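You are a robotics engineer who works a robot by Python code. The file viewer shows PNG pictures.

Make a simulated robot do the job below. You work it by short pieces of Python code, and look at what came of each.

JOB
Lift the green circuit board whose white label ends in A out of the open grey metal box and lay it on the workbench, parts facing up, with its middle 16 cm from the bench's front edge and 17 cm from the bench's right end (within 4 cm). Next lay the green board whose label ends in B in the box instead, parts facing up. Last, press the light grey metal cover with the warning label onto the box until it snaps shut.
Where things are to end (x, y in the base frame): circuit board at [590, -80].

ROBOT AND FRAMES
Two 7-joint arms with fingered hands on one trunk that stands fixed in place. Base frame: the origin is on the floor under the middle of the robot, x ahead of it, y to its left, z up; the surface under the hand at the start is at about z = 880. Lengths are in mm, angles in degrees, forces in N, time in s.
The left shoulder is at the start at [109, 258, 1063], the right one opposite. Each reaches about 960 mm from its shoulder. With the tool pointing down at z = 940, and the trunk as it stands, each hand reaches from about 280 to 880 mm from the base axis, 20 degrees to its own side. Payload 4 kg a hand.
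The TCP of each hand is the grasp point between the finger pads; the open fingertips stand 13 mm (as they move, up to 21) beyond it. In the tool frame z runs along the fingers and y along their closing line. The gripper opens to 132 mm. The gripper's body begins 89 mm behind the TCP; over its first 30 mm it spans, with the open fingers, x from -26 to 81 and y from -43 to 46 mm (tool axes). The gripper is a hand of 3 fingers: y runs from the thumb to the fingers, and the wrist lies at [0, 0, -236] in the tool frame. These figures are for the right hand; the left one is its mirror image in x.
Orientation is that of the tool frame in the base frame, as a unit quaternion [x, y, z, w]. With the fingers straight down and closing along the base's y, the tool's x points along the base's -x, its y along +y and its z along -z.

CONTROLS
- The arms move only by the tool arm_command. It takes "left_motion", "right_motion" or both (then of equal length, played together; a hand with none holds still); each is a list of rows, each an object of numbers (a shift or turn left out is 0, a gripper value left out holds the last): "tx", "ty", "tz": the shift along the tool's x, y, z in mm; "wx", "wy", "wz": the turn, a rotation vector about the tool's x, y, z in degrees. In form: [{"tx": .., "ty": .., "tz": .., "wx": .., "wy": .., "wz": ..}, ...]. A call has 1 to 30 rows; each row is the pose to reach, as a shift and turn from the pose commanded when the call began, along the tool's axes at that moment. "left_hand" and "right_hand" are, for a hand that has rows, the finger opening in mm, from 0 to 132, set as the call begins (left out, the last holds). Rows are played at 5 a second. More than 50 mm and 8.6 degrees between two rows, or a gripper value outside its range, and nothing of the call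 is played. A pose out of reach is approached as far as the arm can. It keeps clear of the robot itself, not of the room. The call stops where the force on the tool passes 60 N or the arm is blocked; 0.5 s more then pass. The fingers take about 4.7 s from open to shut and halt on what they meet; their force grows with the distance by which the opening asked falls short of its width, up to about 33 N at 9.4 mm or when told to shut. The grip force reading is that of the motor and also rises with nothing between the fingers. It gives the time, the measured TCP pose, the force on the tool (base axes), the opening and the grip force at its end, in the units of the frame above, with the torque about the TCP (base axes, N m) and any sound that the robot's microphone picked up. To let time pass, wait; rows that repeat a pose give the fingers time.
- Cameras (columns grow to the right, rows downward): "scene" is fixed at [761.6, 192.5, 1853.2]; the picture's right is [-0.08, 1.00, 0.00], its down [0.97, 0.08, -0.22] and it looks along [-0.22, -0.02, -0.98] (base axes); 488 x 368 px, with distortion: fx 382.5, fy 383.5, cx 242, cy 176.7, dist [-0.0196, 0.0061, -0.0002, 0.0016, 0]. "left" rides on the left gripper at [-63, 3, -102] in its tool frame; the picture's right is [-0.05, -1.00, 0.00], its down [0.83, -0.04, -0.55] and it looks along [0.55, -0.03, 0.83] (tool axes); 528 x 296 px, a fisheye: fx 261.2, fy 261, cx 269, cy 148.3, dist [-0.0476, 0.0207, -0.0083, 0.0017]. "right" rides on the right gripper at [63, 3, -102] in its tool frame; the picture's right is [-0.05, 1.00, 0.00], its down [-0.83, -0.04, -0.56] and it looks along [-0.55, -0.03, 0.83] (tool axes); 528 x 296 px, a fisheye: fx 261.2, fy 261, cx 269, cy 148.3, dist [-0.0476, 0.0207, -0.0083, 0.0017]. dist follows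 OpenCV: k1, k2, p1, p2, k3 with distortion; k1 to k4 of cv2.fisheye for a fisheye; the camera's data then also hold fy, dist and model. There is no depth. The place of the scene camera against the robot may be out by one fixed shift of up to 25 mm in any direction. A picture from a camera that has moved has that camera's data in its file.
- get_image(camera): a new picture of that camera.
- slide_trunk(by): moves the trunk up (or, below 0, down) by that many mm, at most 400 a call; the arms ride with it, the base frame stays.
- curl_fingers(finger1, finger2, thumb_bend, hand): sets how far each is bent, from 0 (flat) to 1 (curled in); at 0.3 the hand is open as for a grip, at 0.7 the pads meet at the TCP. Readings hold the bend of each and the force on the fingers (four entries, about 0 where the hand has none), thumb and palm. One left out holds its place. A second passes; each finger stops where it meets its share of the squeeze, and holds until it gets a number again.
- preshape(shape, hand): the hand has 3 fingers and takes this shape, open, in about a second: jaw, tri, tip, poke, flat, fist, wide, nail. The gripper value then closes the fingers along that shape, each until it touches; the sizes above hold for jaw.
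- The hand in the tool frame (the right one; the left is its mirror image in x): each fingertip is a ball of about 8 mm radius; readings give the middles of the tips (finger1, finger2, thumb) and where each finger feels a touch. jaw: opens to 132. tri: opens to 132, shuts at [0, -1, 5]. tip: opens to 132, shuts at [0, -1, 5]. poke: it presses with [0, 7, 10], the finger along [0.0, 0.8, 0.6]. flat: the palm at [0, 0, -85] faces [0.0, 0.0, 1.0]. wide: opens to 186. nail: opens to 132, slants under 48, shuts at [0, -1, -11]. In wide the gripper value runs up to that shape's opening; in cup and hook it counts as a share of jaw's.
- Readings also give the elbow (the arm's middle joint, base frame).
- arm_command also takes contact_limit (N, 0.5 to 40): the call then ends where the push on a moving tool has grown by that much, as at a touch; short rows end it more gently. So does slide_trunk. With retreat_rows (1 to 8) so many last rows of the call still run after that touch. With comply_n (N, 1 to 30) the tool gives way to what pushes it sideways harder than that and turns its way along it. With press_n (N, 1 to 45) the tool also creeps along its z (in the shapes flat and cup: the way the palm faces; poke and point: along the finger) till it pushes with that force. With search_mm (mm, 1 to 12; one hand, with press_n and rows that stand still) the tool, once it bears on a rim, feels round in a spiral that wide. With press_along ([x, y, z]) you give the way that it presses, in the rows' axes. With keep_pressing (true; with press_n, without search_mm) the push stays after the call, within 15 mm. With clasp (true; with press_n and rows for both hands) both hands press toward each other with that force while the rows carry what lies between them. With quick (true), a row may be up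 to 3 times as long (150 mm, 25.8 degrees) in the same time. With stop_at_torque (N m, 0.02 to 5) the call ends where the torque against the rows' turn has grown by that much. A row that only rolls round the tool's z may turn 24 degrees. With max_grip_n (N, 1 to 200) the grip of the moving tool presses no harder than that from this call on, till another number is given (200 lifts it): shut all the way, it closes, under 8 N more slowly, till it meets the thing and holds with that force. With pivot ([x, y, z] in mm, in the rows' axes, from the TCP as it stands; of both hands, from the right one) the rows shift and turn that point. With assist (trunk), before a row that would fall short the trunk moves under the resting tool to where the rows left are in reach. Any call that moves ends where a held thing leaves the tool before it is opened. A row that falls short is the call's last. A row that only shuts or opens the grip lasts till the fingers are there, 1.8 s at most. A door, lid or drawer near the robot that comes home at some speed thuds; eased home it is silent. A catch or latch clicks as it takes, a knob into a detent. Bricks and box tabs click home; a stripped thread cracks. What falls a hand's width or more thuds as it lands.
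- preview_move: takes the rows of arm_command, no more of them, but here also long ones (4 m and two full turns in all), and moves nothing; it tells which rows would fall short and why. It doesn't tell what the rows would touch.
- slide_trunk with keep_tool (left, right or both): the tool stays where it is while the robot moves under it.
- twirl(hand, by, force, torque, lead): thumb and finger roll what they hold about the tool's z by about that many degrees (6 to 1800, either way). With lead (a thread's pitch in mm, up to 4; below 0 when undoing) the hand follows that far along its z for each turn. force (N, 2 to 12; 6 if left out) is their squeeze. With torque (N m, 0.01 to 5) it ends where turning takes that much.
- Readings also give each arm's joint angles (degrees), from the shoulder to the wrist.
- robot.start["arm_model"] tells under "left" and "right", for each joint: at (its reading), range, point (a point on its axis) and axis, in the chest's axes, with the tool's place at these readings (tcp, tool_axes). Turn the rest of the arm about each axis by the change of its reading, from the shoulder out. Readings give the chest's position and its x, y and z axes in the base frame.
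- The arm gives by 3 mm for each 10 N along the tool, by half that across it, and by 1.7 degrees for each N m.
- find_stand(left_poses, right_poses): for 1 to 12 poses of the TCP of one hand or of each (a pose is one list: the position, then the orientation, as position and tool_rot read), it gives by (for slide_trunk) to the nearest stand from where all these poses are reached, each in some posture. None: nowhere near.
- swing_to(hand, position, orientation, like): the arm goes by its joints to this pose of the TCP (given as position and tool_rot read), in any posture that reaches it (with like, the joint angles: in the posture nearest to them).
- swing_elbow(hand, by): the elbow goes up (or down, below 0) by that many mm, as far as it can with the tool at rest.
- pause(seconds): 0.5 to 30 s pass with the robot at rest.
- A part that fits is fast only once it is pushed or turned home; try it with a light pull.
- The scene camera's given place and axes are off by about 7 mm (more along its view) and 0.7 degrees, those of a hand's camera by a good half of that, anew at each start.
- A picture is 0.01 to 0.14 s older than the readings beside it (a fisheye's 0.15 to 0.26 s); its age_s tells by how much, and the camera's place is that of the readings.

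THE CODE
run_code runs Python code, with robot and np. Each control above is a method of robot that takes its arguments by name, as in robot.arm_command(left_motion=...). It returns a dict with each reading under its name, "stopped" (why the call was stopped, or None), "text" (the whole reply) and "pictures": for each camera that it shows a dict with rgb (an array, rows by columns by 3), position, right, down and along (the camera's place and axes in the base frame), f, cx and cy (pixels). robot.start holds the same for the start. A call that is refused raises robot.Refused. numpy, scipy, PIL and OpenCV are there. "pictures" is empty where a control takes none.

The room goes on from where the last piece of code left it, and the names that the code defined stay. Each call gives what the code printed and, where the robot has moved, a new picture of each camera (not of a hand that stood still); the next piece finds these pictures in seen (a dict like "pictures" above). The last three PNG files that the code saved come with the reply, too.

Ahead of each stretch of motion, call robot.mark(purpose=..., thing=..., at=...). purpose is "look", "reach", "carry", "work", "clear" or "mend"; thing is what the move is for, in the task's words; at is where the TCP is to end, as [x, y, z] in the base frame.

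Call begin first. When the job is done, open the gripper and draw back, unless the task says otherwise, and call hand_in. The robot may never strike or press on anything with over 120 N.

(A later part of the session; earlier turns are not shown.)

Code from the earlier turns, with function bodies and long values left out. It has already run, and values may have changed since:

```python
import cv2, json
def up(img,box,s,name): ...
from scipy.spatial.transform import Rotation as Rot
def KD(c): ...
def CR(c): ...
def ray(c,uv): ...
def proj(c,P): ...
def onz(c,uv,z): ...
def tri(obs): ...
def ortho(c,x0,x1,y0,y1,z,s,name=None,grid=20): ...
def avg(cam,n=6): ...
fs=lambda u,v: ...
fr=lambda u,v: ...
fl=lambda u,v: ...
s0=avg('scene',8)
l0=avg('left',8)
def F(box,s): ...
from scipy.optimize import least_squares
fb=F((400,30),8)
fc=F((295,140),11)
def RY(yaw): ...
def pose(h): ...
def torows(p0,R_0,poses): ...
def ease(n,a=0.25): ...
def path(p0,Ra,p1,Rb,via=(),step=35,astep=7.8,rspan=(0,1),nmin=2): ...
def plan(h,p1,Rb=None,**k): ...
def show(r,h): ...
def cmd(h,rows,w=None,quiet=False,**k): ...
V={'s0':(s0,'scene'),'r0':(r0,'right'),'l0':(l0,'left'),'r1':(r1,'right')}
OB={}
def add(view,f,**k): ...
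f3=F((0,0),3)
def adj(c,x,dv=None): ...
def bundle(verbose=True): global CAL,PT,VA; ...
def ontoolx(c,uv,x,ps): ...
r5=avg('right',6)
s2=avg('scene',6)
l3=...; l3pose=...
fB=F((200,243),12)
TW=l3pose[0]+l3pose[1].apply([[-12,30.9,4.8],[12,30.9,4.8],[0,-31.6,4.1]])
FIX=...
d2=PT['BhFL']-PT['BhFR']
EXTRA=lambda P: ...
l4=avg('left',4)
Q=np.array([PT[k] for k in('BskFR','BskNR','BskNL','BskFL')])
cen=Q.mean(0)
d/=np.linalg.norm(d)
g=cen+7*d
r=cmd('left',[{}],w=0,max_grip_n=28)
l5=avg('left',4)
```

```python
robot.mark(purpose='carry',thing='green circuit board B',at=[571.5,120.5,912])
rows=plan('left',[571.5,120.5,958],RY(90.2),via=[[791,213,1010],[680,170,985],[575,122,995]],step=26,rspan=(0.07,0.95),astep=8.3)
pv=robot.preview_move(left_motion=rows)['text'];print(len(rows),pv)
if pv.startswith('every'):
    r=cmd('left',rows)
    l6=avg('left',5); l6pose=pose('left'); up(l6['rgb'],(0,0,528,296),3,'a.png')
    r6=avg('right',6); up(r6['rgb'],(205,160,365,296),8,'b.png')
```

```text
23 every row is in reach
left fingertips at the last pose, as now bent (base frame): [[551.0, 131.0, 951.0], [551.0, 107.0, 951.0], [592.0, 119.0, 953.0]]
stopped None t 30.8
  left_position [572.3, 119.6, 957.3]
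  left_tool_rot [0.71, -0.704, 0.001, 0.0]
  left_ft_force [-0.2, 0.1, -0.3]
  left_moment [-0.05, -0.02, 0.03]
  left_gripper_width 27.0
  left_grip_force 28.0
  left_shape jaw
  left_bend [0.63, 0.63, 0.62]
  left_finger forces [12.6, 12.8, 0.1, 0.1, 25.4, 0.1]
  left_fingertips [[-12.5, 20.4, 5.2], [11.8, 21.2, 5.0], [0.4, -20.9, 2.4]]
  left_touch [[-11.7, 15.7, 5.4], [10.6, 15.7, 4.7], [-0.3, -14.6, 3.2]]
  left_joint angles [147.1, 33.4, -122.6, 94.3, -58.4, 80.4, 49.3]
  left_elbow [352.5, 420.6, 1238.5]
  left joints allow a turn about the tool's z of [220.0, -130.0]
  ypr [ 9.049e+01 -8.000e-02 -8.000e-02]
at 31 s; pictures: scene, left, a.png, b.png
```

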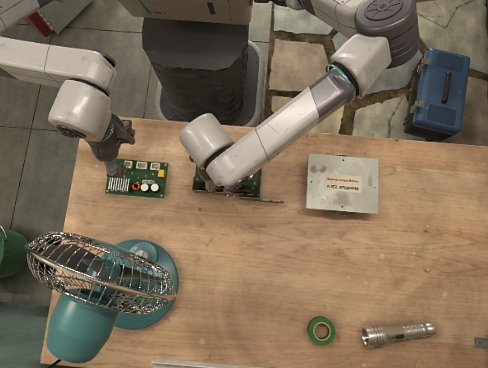

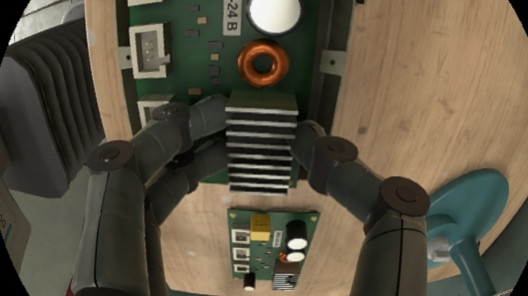

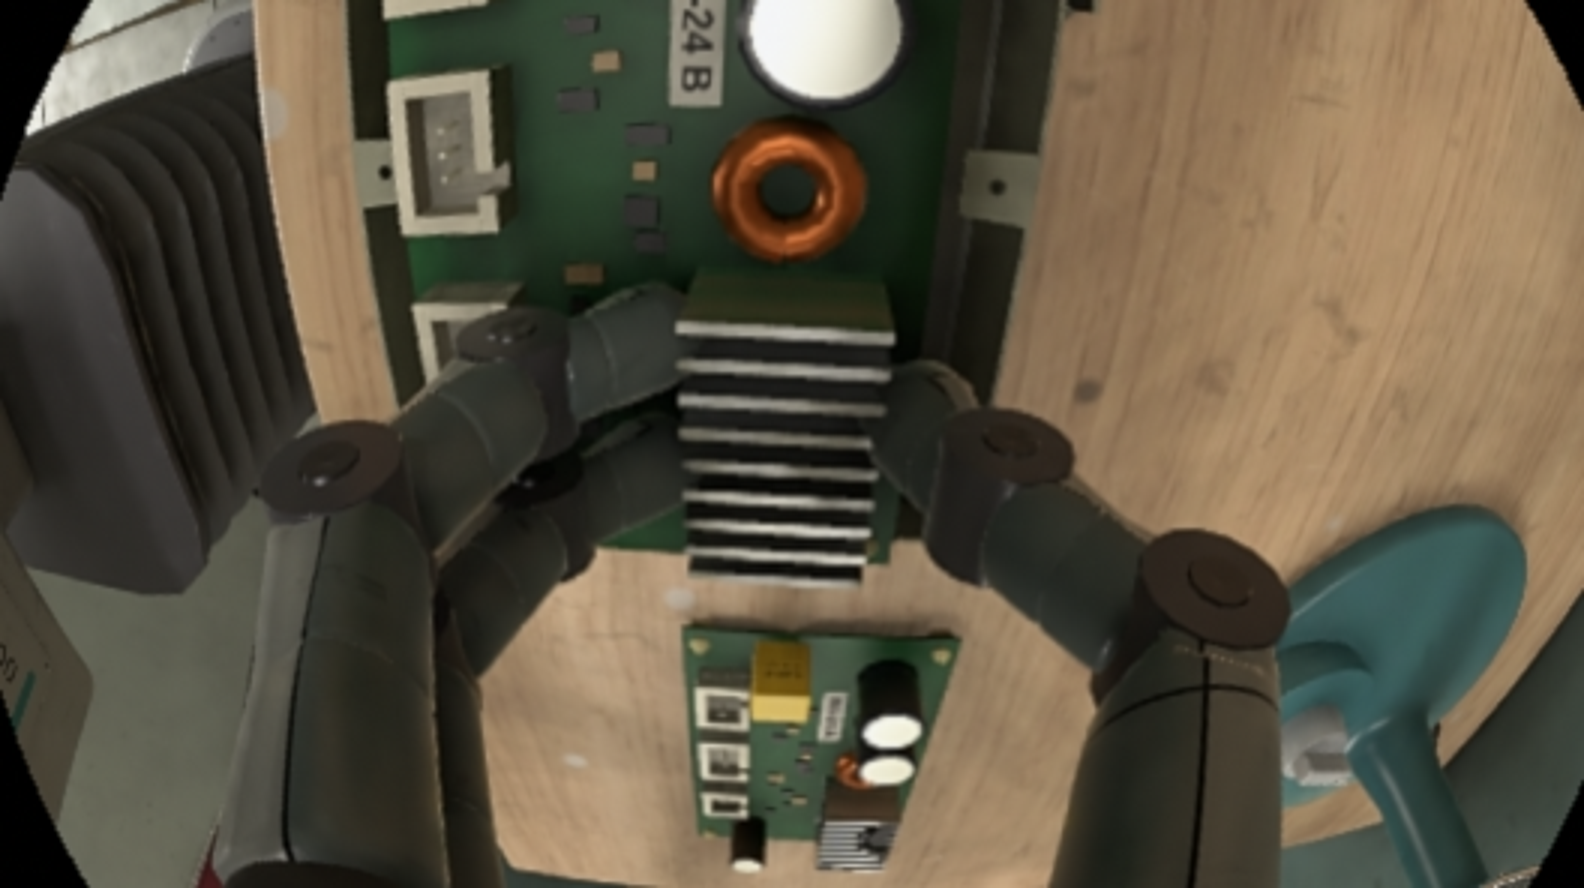

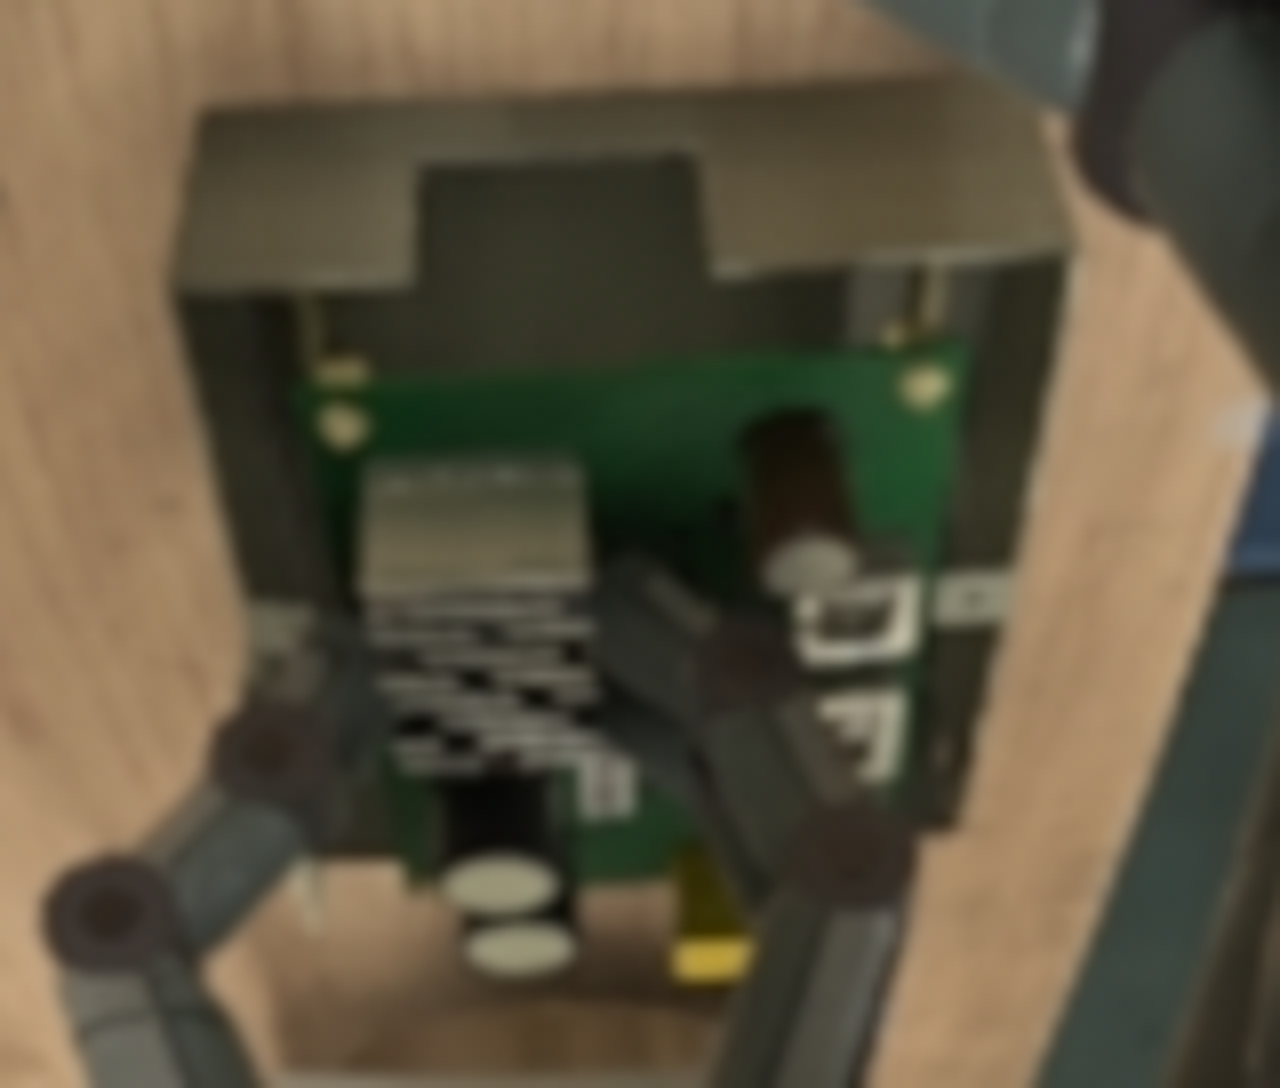

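```python
V['l6']=(l6,'left');V['r6']=(r6,'right'); f6=F((205,160),8)
add('l6',f3,tabfar=(997,187),tabnear=(385,173),knot=(1087,390))
add('r6',f6,cornerFR=(172,295),cornerNR=(1076,247),cornerNL=(957,829),tabnear=(975,599))
bundle(False)
print({k:PT[k].round(1) for k in('tabfar','tabnear','cornerFR','cornerNR','cornerNL','cornerFL')})
bc=np.mean([PT[k] for k in('hFR','hNR','hFL','hNL')],0); print(bc)
def fitpose(obs,model,c0):
    def res(x):
        R=Rot.from_rotvec(np.radians(x[3:]))
        return np.concatenate([proj(c,c0+x[:3]+R.apply(model[n]-c0))[0]-uv for c,n,uv in obs])
    s=least_squares(res,np.zeros(6),loss='soft_l1'); print(s.x.round(2),np.abs(s.fun).reshape(-1,2).max(1).round(1)); return s.x
obs=[(VA['l6'],n,f3(*uv)) for n,uv in dict(coil=(789,190),cap1=(825,30),conn2=(443,152),skNL=(677,328),skFL=(894,338),skFR=(861,582),skNR=(689,575)).items()]
obs+=[(VA['r6'],n,f6(*uv)) for n,uv in dict(hFR=(343,425),hNR=(925,385),smallcap=(811,566),cap1=(500,884),cap2=(520,949),yellow=(716,959)).items()]
x=fitpose(obs,PT,bc); fitpose(obs[:7],PT,bc); fitpose(obs[7:],PT,bc)
```

```text
[[ 3.06 14.23  4.76 -0.21  0.4   0.11]
 [ 5.05  2.62  1.04 -0.49  0.32  0.24]
 [ 2.59 -1.01 -0.59 -0.39  0.14 -0.05]] cost 102.94070140481507
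{'tabfar': array([606.8, 149.1, 924.5]), 'tabnear': array([491.4, 149.8, 924.7]), 'cornerFR': array([612.5,  67.7, 924.1]), 'cornerNR': array([485. ,  67.5, 924.5]), 'cornerNL': array([485.8, 231.5, 924.4]), 'cornerFL': array([612.8, 232.5, 924.6])}
[549.00063908 149.32870694 893.83408116]
[-1.24 -1.94 45.34  0.19 -0.84  0.58] [1.5 0.8 0.2 0.4 0.9 0.4 0.3 0.8 0.3 1.  0.2 0.  1.6]
[-1.2  -1.86 45.33  0.92 -1.23  0.66] [1.5 0.4 0.2 0.5 0.7 0.3 0.4]
[-0.62 -3.35 46.34 -0.8  -1.27  0.44] [0.2 0.2 0.3 0.6 0.4 1.2]
at 31 s; pictures: none, as the robot has not moved
```

```python
p,R=pose('left')
rows=plan('left',[572.8,122.0,909],RY(90.0),via=[[572.8,122,950],[572.8,122,940]],step=5)
r=cmd('left',rows,contact_limit=4)
l7=avg('left',4); up(l7['rgb'],(0,0,528,296),3,'a.png')
r7=avg('right',4); up(r7['rgb'],(205,160,365,296),8,'b.png')
```

```text
stopped stopped in row 12 (left hand): the force on the tool changed by as much as was asked; the commanded pose now lies on the row's line, as far along as the tool got t 33.8
  left_position [572.5, 121.1, 910.2]
  left_tool_rot [-0.707, 0.707, -0.001, -0.001]
  left_ft_force [-0.7, 0.6, 0.3]
  left_moment [0.0, 0.06, 0.0]
  left_gripper_width 27.0
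  left_grip_force 27.8
  left_shape jaw
  left_bend [0.63, 0.63, 0.62]
  left_finger forces [13.1, 13.1, 0.1, 0.1, 26.4, 0.1]
  left_fingertips [[-12.5, 20.4, 5.2], [11.5, 19.4, 4.2], [0.4, -20.9, 2.4]]
  left_touch [[-12.3, 15.6, 4.7], [10.7, 15.0, 4.3], [0.3, -15.3, 2.4]]
  left_joint angles [143.4, 33.8, -123.9, 96.1, -61.6, 76.3, 50.0]
  left_elbow [359.6, 424.5, 1223.9]
  left joints allow a turn about the tool's z of [220.0, -130.0]
  ypr [90.    0.   -0.16]
at 34 s; pictures: scene, left, a.png, b.png
```

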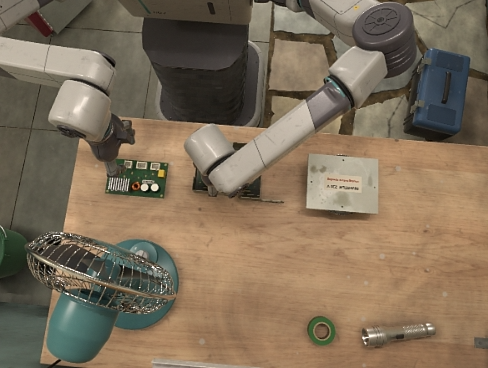

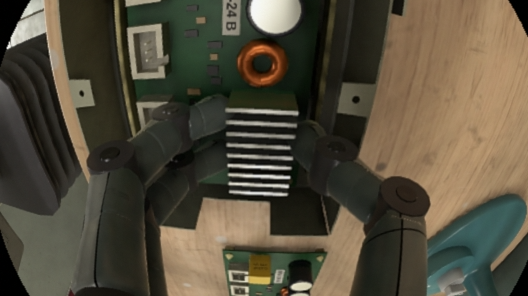

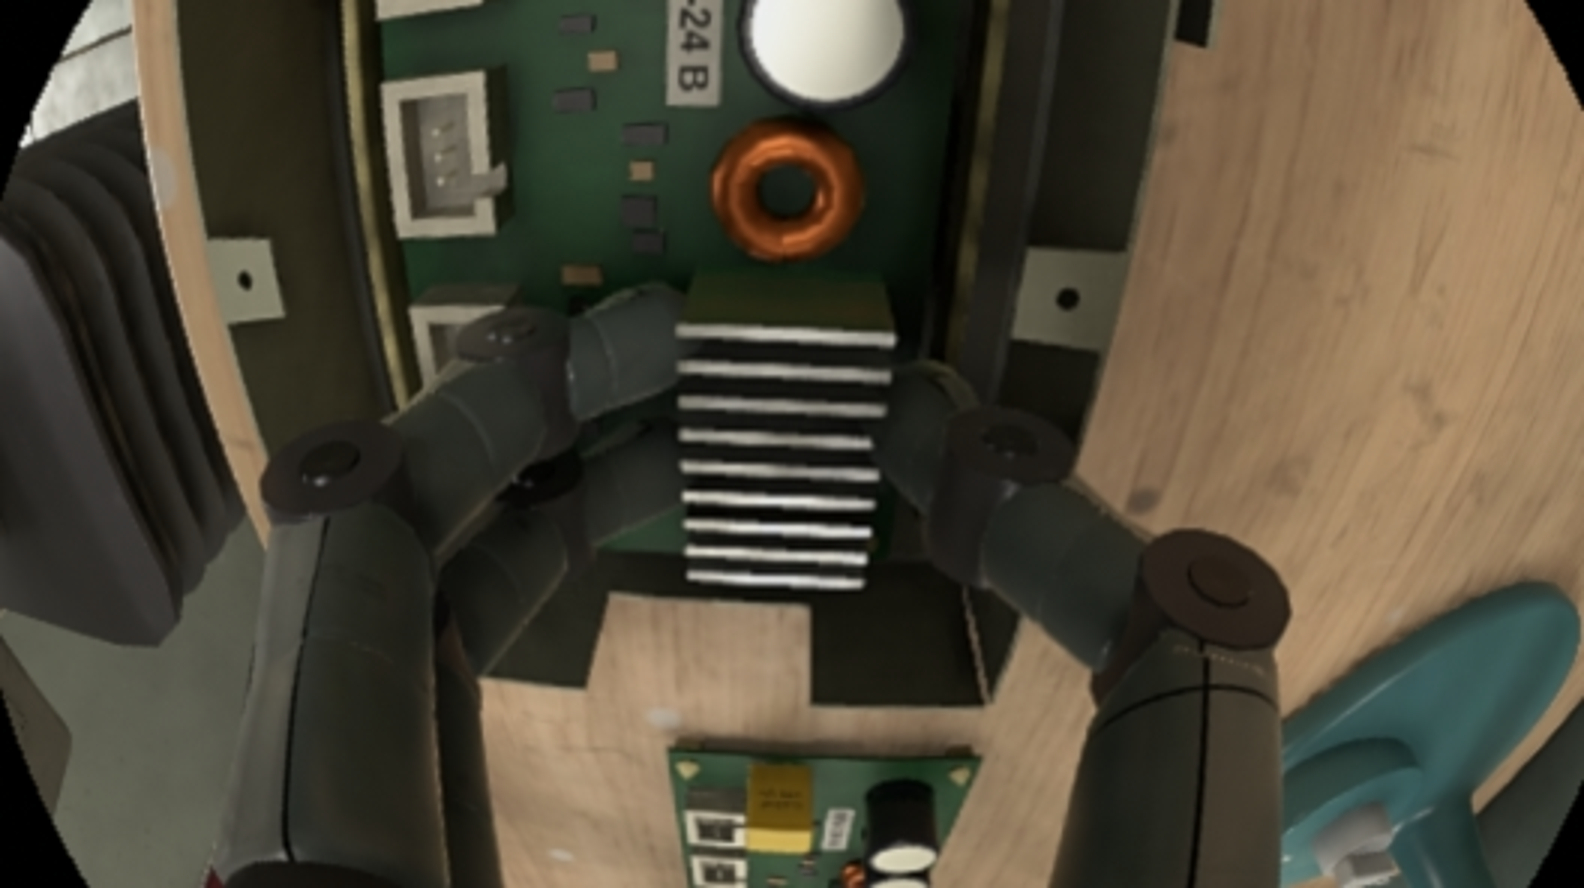

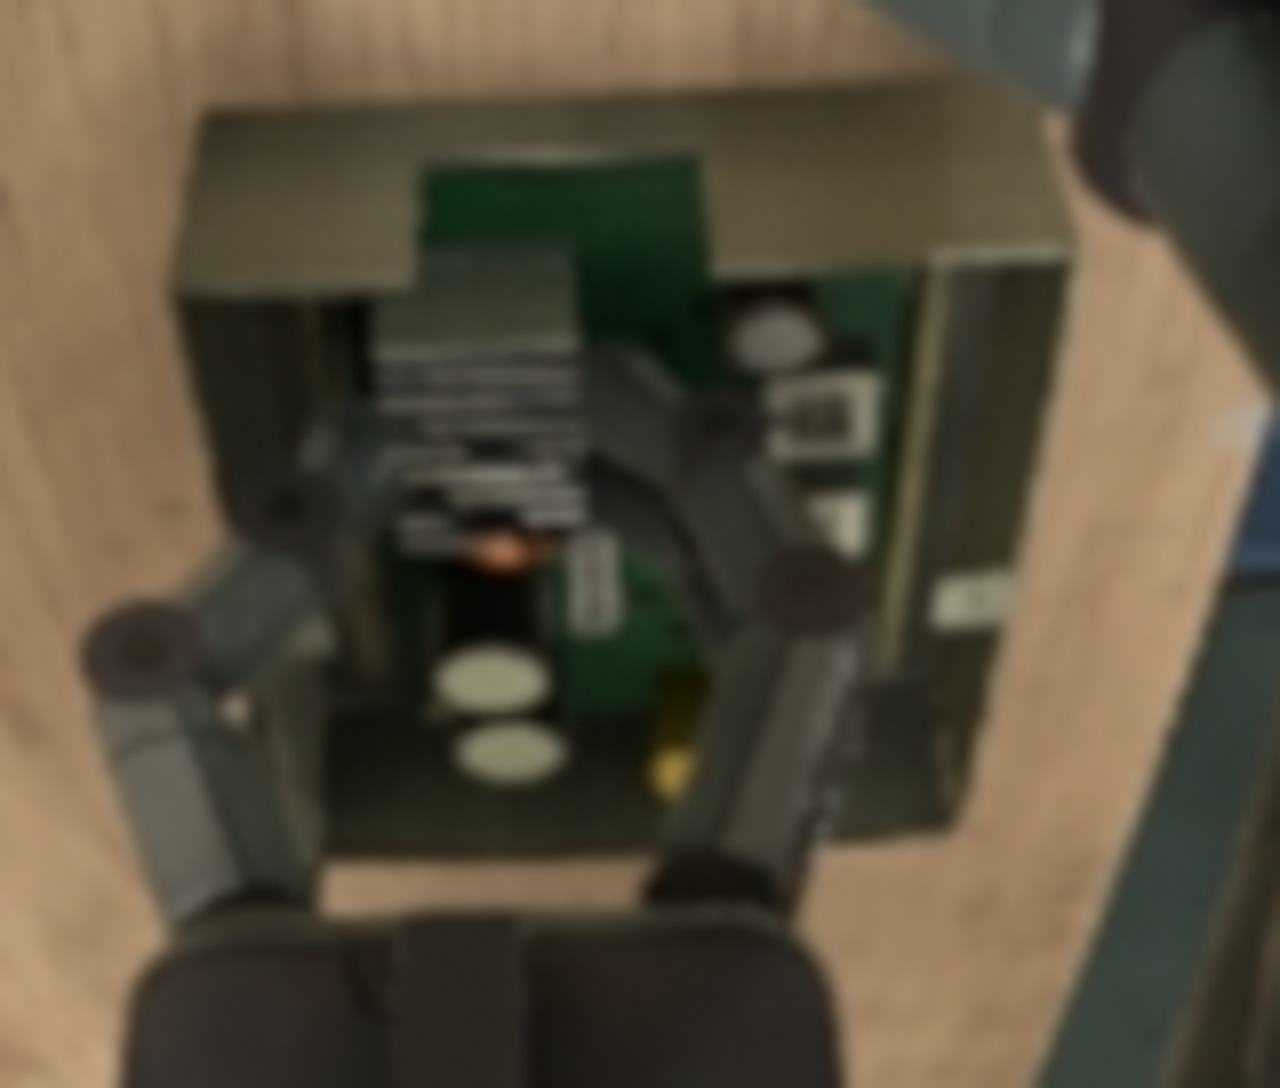

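```python
V['l7']=(l7,'left')
add('l7',f3,tabfar=(1067,298),tabnear=(245,280),knot=(1143,500),cornerFR=(990,708))
add('s0',fc,cNR=(154,147),cNL=(915,210),cFL=(912,808),cFR=(124,745),chN=(531,221),chR=(181,461),chL=(877,522),chF=(519,734))
add('l0',fl,cNR=(603,241),cNL=(97,241),chN=(336,206),chR=(587,29),chL=(108,38))
add('r0',fb,cNR=(966,213),cFR=(803,838),chR=(915,558),cNRb=(922,203),cFRb=(772,795))
add('r1',f3,cNR=(985,853),cFR=(661,862),cNRb=(981,829),cFRb=(659,836))
add('l3',f3,cFR=(801,864),cFRb=(803,835))
bundle(False)
for k in PT:
    if k[0]=='c' and k[1] in 'NFho' or k[:3]=='tab': print(k,PT[k].round(1),{v:float(np.linalg.norm(proj(VA[v],PT[k])[0]-uv).round(1)) for v,uv in OB[k].items()})
up(l3['rgb'],(180,255,340,296),9,'a.png')
up(l0['rgb'],(145,0,295,80),9,'b.png')
ortho(VA['s0'],480,660,340,540,PT['cNR'][2],5,'c.png',10)
```

```text
[[ 7.05 14.03  5.72 -0.22  0.19  0.13]
 [ 4.92  3.35  1.73 -0.27  0.39  0.26]
 [ 2.49 -0.97  0.31 -0.37  0.13 -0.09]] cost 139.775384448111
tabnear [491.3 150.3 924. ] {'s0': 0.1, 'r0': 0.2, 'l0': 0.2, 'r5': 0.4, 'l6': 0.4, 'r6': 0.1, 'l7': 0.2}
coil [570.5 152.3 899.3] {'s0': 0.1, 'r0': 0.4, 'l0': 0.3, 'r1': 0.1, 'r2': 0.2}
conn2 [516.8 160.3 900.7] {'s0': 0.2, 'r0': 0.1, 'l0': 0.1}
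cornerNR [484.9  67.7 924.2] {'s0': 0.5, 'r0': 0.4, 'l0': 0.6, 'r1': 0.4, 'r2': 0.6, 'l3': 0.4, 'r5': 0.6, 'r6': 0.4}
cornerNL [485.7 231.5 923.9] {'s0': 0.2, 'r0': 0.2, 'l0': 0.2, 'r1': 0.2, 'r5': 0.1, 'r6': 0.3}
tabfar [606.6 149.5 923.6] {'r1': 0.3, 's0': 0.1, 'l0': 0.5, 'r5': 0.3, 'l4': 0.3, 'l6': 0.2, 'l7': 0.3}
cornerFR [612.4  67.9 924. ] {'r1': 0.4, 'r0': 0.7, 'r2': 1.2, 'l3': 0.7, 'r5': 0.7, 'l0': 0.2, 'r6': 0.5, 'l7': 0.9}
cornerFL [612.3 231.7 924.2] {'r1': 0.9, 'r2': 0.6}
cNR [502.3 345.3 937.3] {'s0': 0.3, 'l0': 0.6, 'r0': 0.9, 'r1': 0.6}
cNL [504.6 513.7 943.7] {'s0': 0.1, 'l0': 0.1}
cFR [636.4 346.6 936.8] {'s0': 0.7, 'r0': 0.8, 'r1': 1.2, 'l3': 0.3}
chN [511.1 432.  932.7] {'s0': 0.3, 'l0': 0.1}
chR [572.6 354.7 937.4] {'s0': 0.1, 'l0': 0.1, 'r0': 0.1}
chL [573.8 508.3 936.3] {'s0': 0.0, 'l0': 0.0}
cNRb [503.4 339.5 928.8] {'r0': 0.5, 'r1': 0.4}
cFRb [636.2 346.3 924. ] {'r0': 0.7, 'r1': 0.5, 'l3': 0.2}
at 34 s; pictures: a.png, b.png, c.png
```

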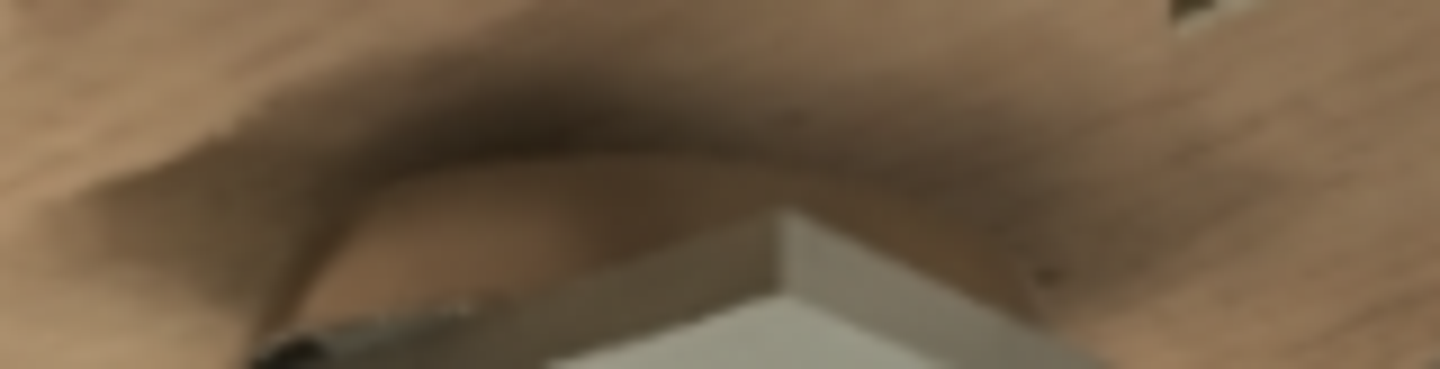

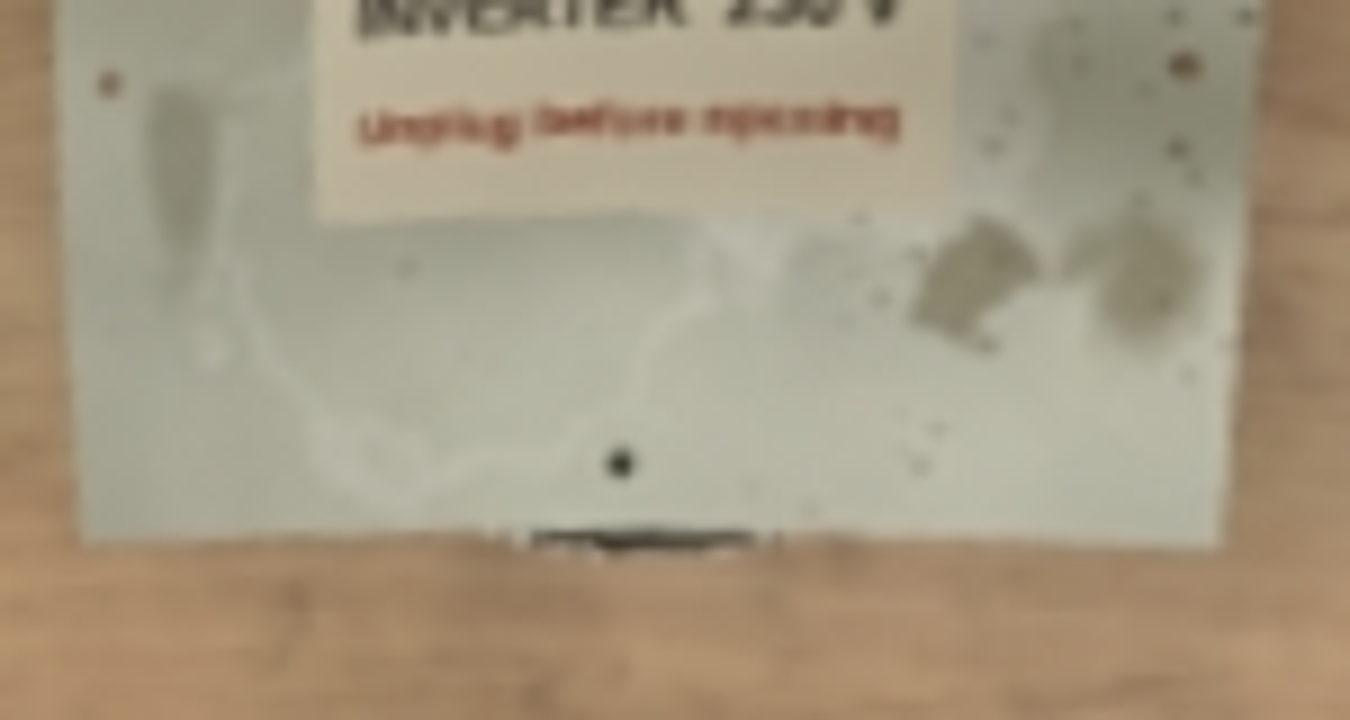

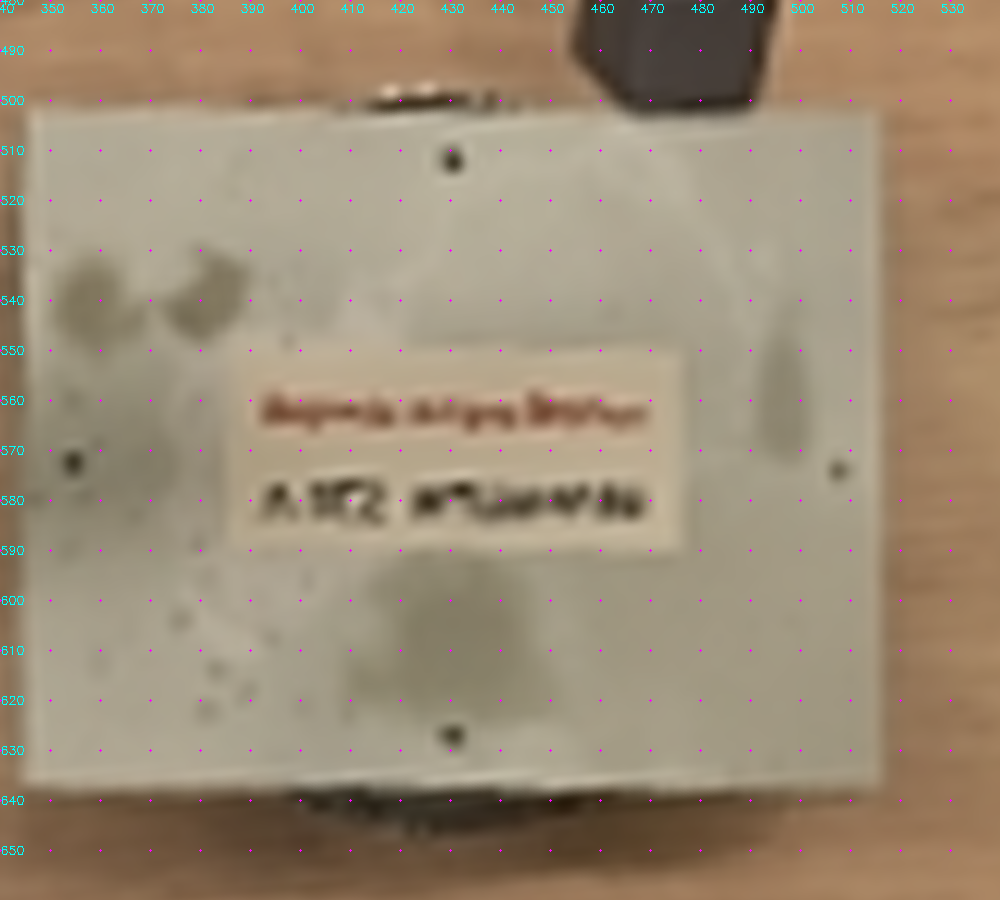

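```python
robot.mark(purpose='clear',thing='green circuit board B',at=[571,121,950])
r=cmd('left',[{'ty':0.3},{'ty':0.8},{'ty':1.3,'tz':-1}],w=35)
if max(r['left_finger forces'])<4 and r['left_gripper_width']>31:
    r=cmd('left',plan('left',[571,121,945],step=14),quiet=True); print(r['stopped'],r['left_position'],r['left_finger forces'])
    l8=avg('left',4); up(l8['rgb'],(0,0,528,296),3,'a.png')
    robot.mark(purpose='reach',thing='light grey metal cover',at=[569.5,431,936])
    rows=plan('left',[569.5,431,1000],RY(90),via=[[571,135,1015],[570,330,1020]],step=32)
    pv=robot.preview_move(left_motion=rows)['text'];print(len(rows),pv)
    if pv.startswith('every'):
        r=cmd('left',rows,w=132)
        l9=avg('left',5); l9pose=pose('left'); up(l9['rgb'],(0,0,528,296),3,'b.png')
        s3=avg('scene',5); up(s3['rgb'],(185,130,295,215),11,'c.png')
```

```text
stopped None t 35.5
  left_position [570.2, 122.4, 912.1]
  left_tool_rot [-0.707, 0.707, -0.002, 0.0]
  left_ft_force [-0.4, -0.1, 0.3]
  left_moment [-0.02, 0.02, -0.05]
  left_gripper_width 34.7
  left_grip_force 0.0
  left_shape jaw
  left_bend [0.6, 0.61, 0.59]
  left_finger forces [0.0, 0.0, 0.0, 0.1, 0.0, 0.0]
  left_fingertips [[-12.2, 25.4, 5.7], [12.3, 23.9, 4.8], [-0.2, -24.5, 3.1]]
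  left_joint angles [143.6, 34.2, -123.8, 96.4, -61.7, 76.4, 50.1]
  left_elbow [358.9, 427.0, 1222.3]
  left joints allow a turn about the tool's z of [220.0, -130.0]
  ypr [90.   -0.16 -0.16]
None [572.6, 121.6, 945.2] [0.0, 0.0, 0.0, 0.1, 0.0, 0.0]
13 every row is in reach
left fingertips at the last pose, as now bent (base frame): [[544.0, 441.0, 995.0], [544.0, 417.0, 995.0], [596.0, 429.0, 996.0]]
stopped None t 40.1
  left_position [569.3, 429.4, 999.5]
  left_tool_rot [-0.707, 0.707, -0.001, 0.001]
  left_ft_force [-0.5, -0.4, -0.3]
  left_moment [0.06, -0.02, 0.0]
  left_gripper_width 131.5
  left_grip_force 0.0
  left_shape jaw
  left_bend [0.3, 0.3, 0.3]
  left_finger forces [0.0, 0.0, 0.1, 0.0, 0.0, 0.1]
  left_fingertips [[-12.9, 73.6, 6.7], [11.4, 73.7, 5.5], [-0.4, -76.0, 4.3]]
  left_joint angles [151.8, 69.1, -120.1, 88.4, -75.8, 101.9, 16.7]
  left_elbow [225.1, 565.0, 1153.7]
  left joints allow a turn about the tool's z of [190.0, -150.0]
  ypr [90.   -0.16 -0.  ]
at 40 s; pictures: scene, left, a.png, b.png, c.png
```

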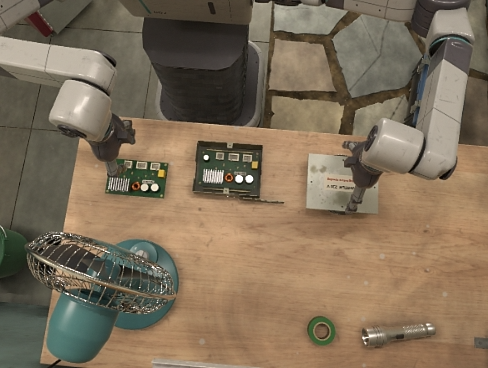

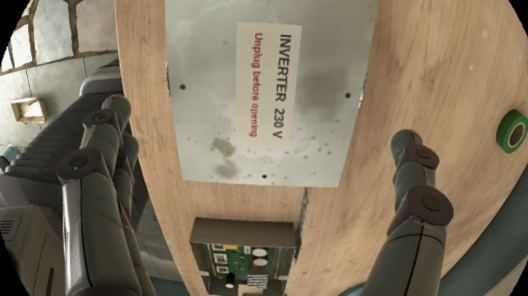

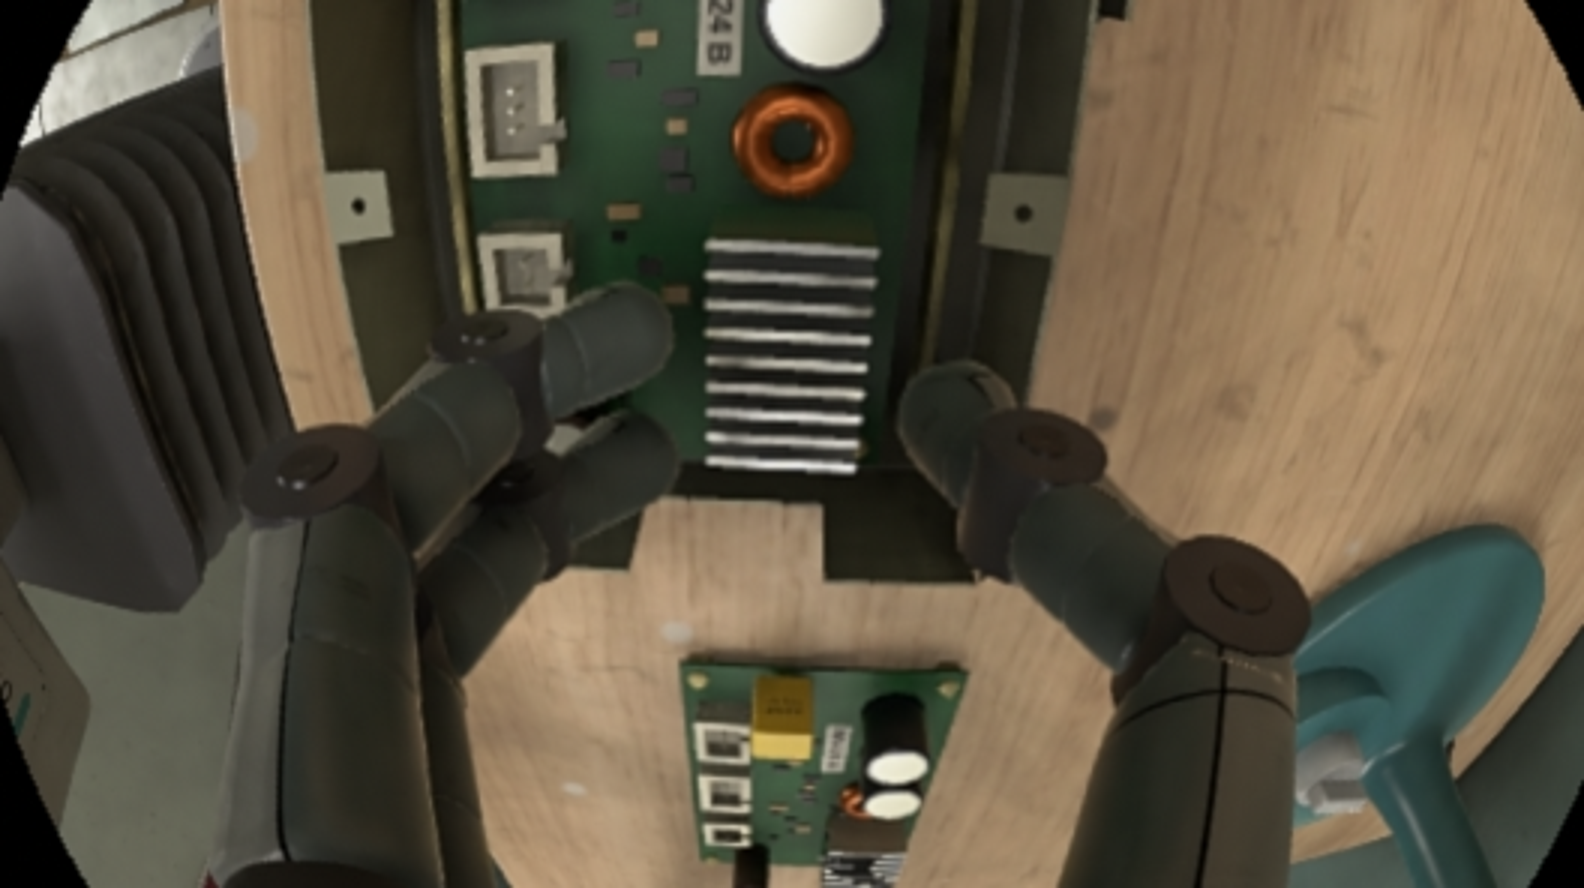

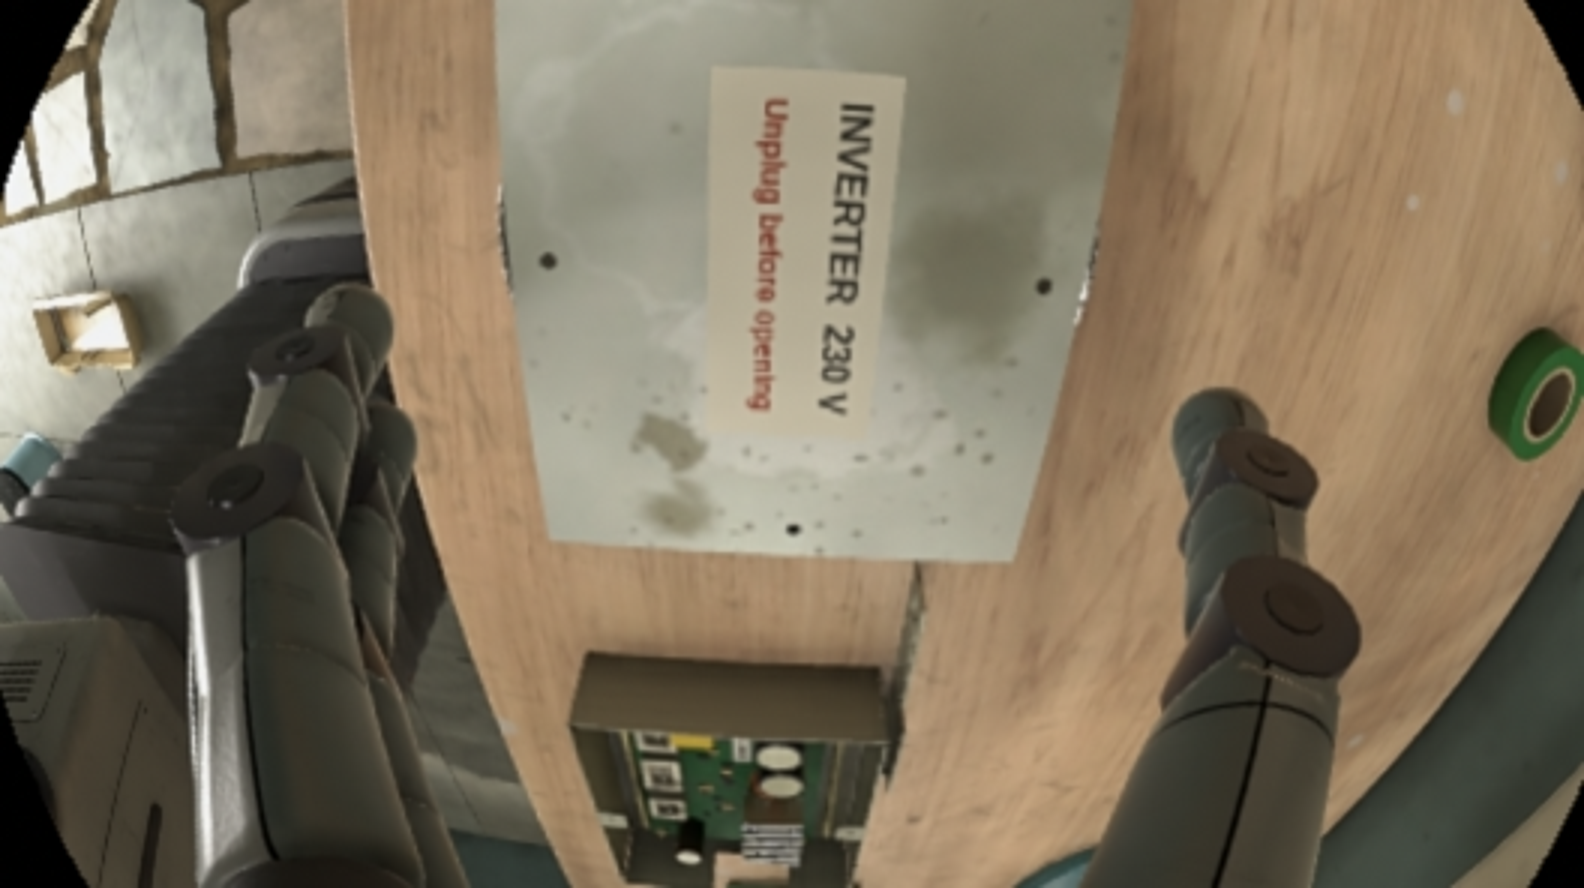

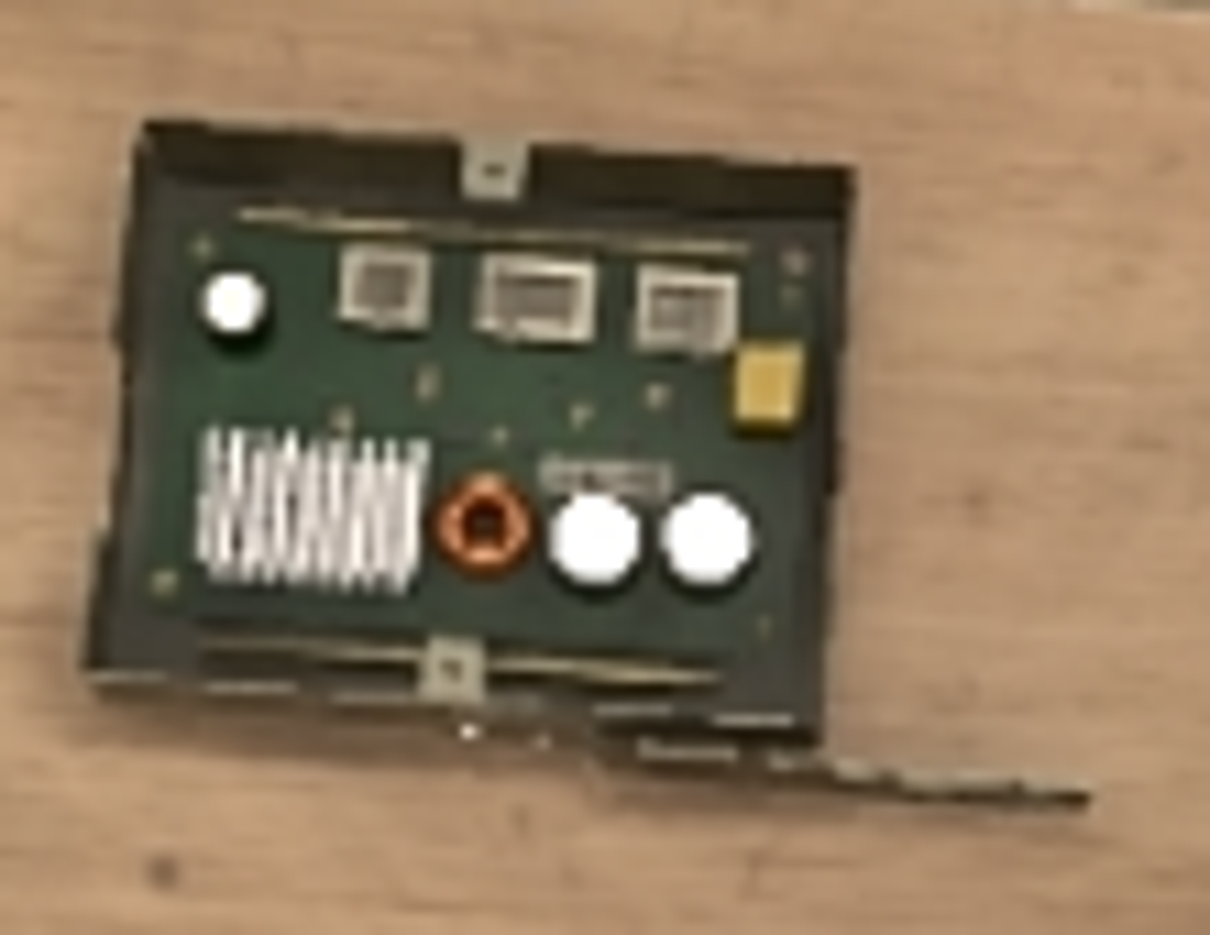

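```python
def shift(a,b,box):
    x0,y0,x1,y1=box
    A=cv2.cvtColor(a['rgb'][y0:y1,x0:x1],cv2.COLOR_RGB2GRAY).astype(np.float32);B=cv2.cvtColor(b['rgb'][y0:y1,x0:x1],cv2.COLOR_RGB2GRAY).astype(np.float32)
    return cv2.findTransformECC(A,B,np.eye(2,3,dtype=np.float32),cv2.MOTION_TRANSLATION,(3,100,1e-6),None,3)[1][:,2].round(2)
for nm,b in [('tabN',(222,137,238,149)),('NL',(256,139,268,151))]:
    print(nm,shift(s0,s2,b),shift(s0,s3,b))
r8=avg('right',6)
print(shift(r5,r8,(220,165,245,198)),shift(r5,r8,(310,225,335,270)),shift(r5,r8,(200,70,270,130)))
up(s2['rgb'],(185,130,295,215),11,'a.png')
up(l9['rgb'],(180,205,320,296),10,'b.png')
up(r8['rgb'],(205,160,365,296),8,'c.png')
```

```text
tabN [-0.01  0.04] [-0.52  0.84]
NL [-0.02 -0.06] [-0.26  0.58]
[-1.98  0.23] [-1.05 -0.08] [-0.19  0.31]
at 40 s; pictures: a.png, b.png, c.png
```

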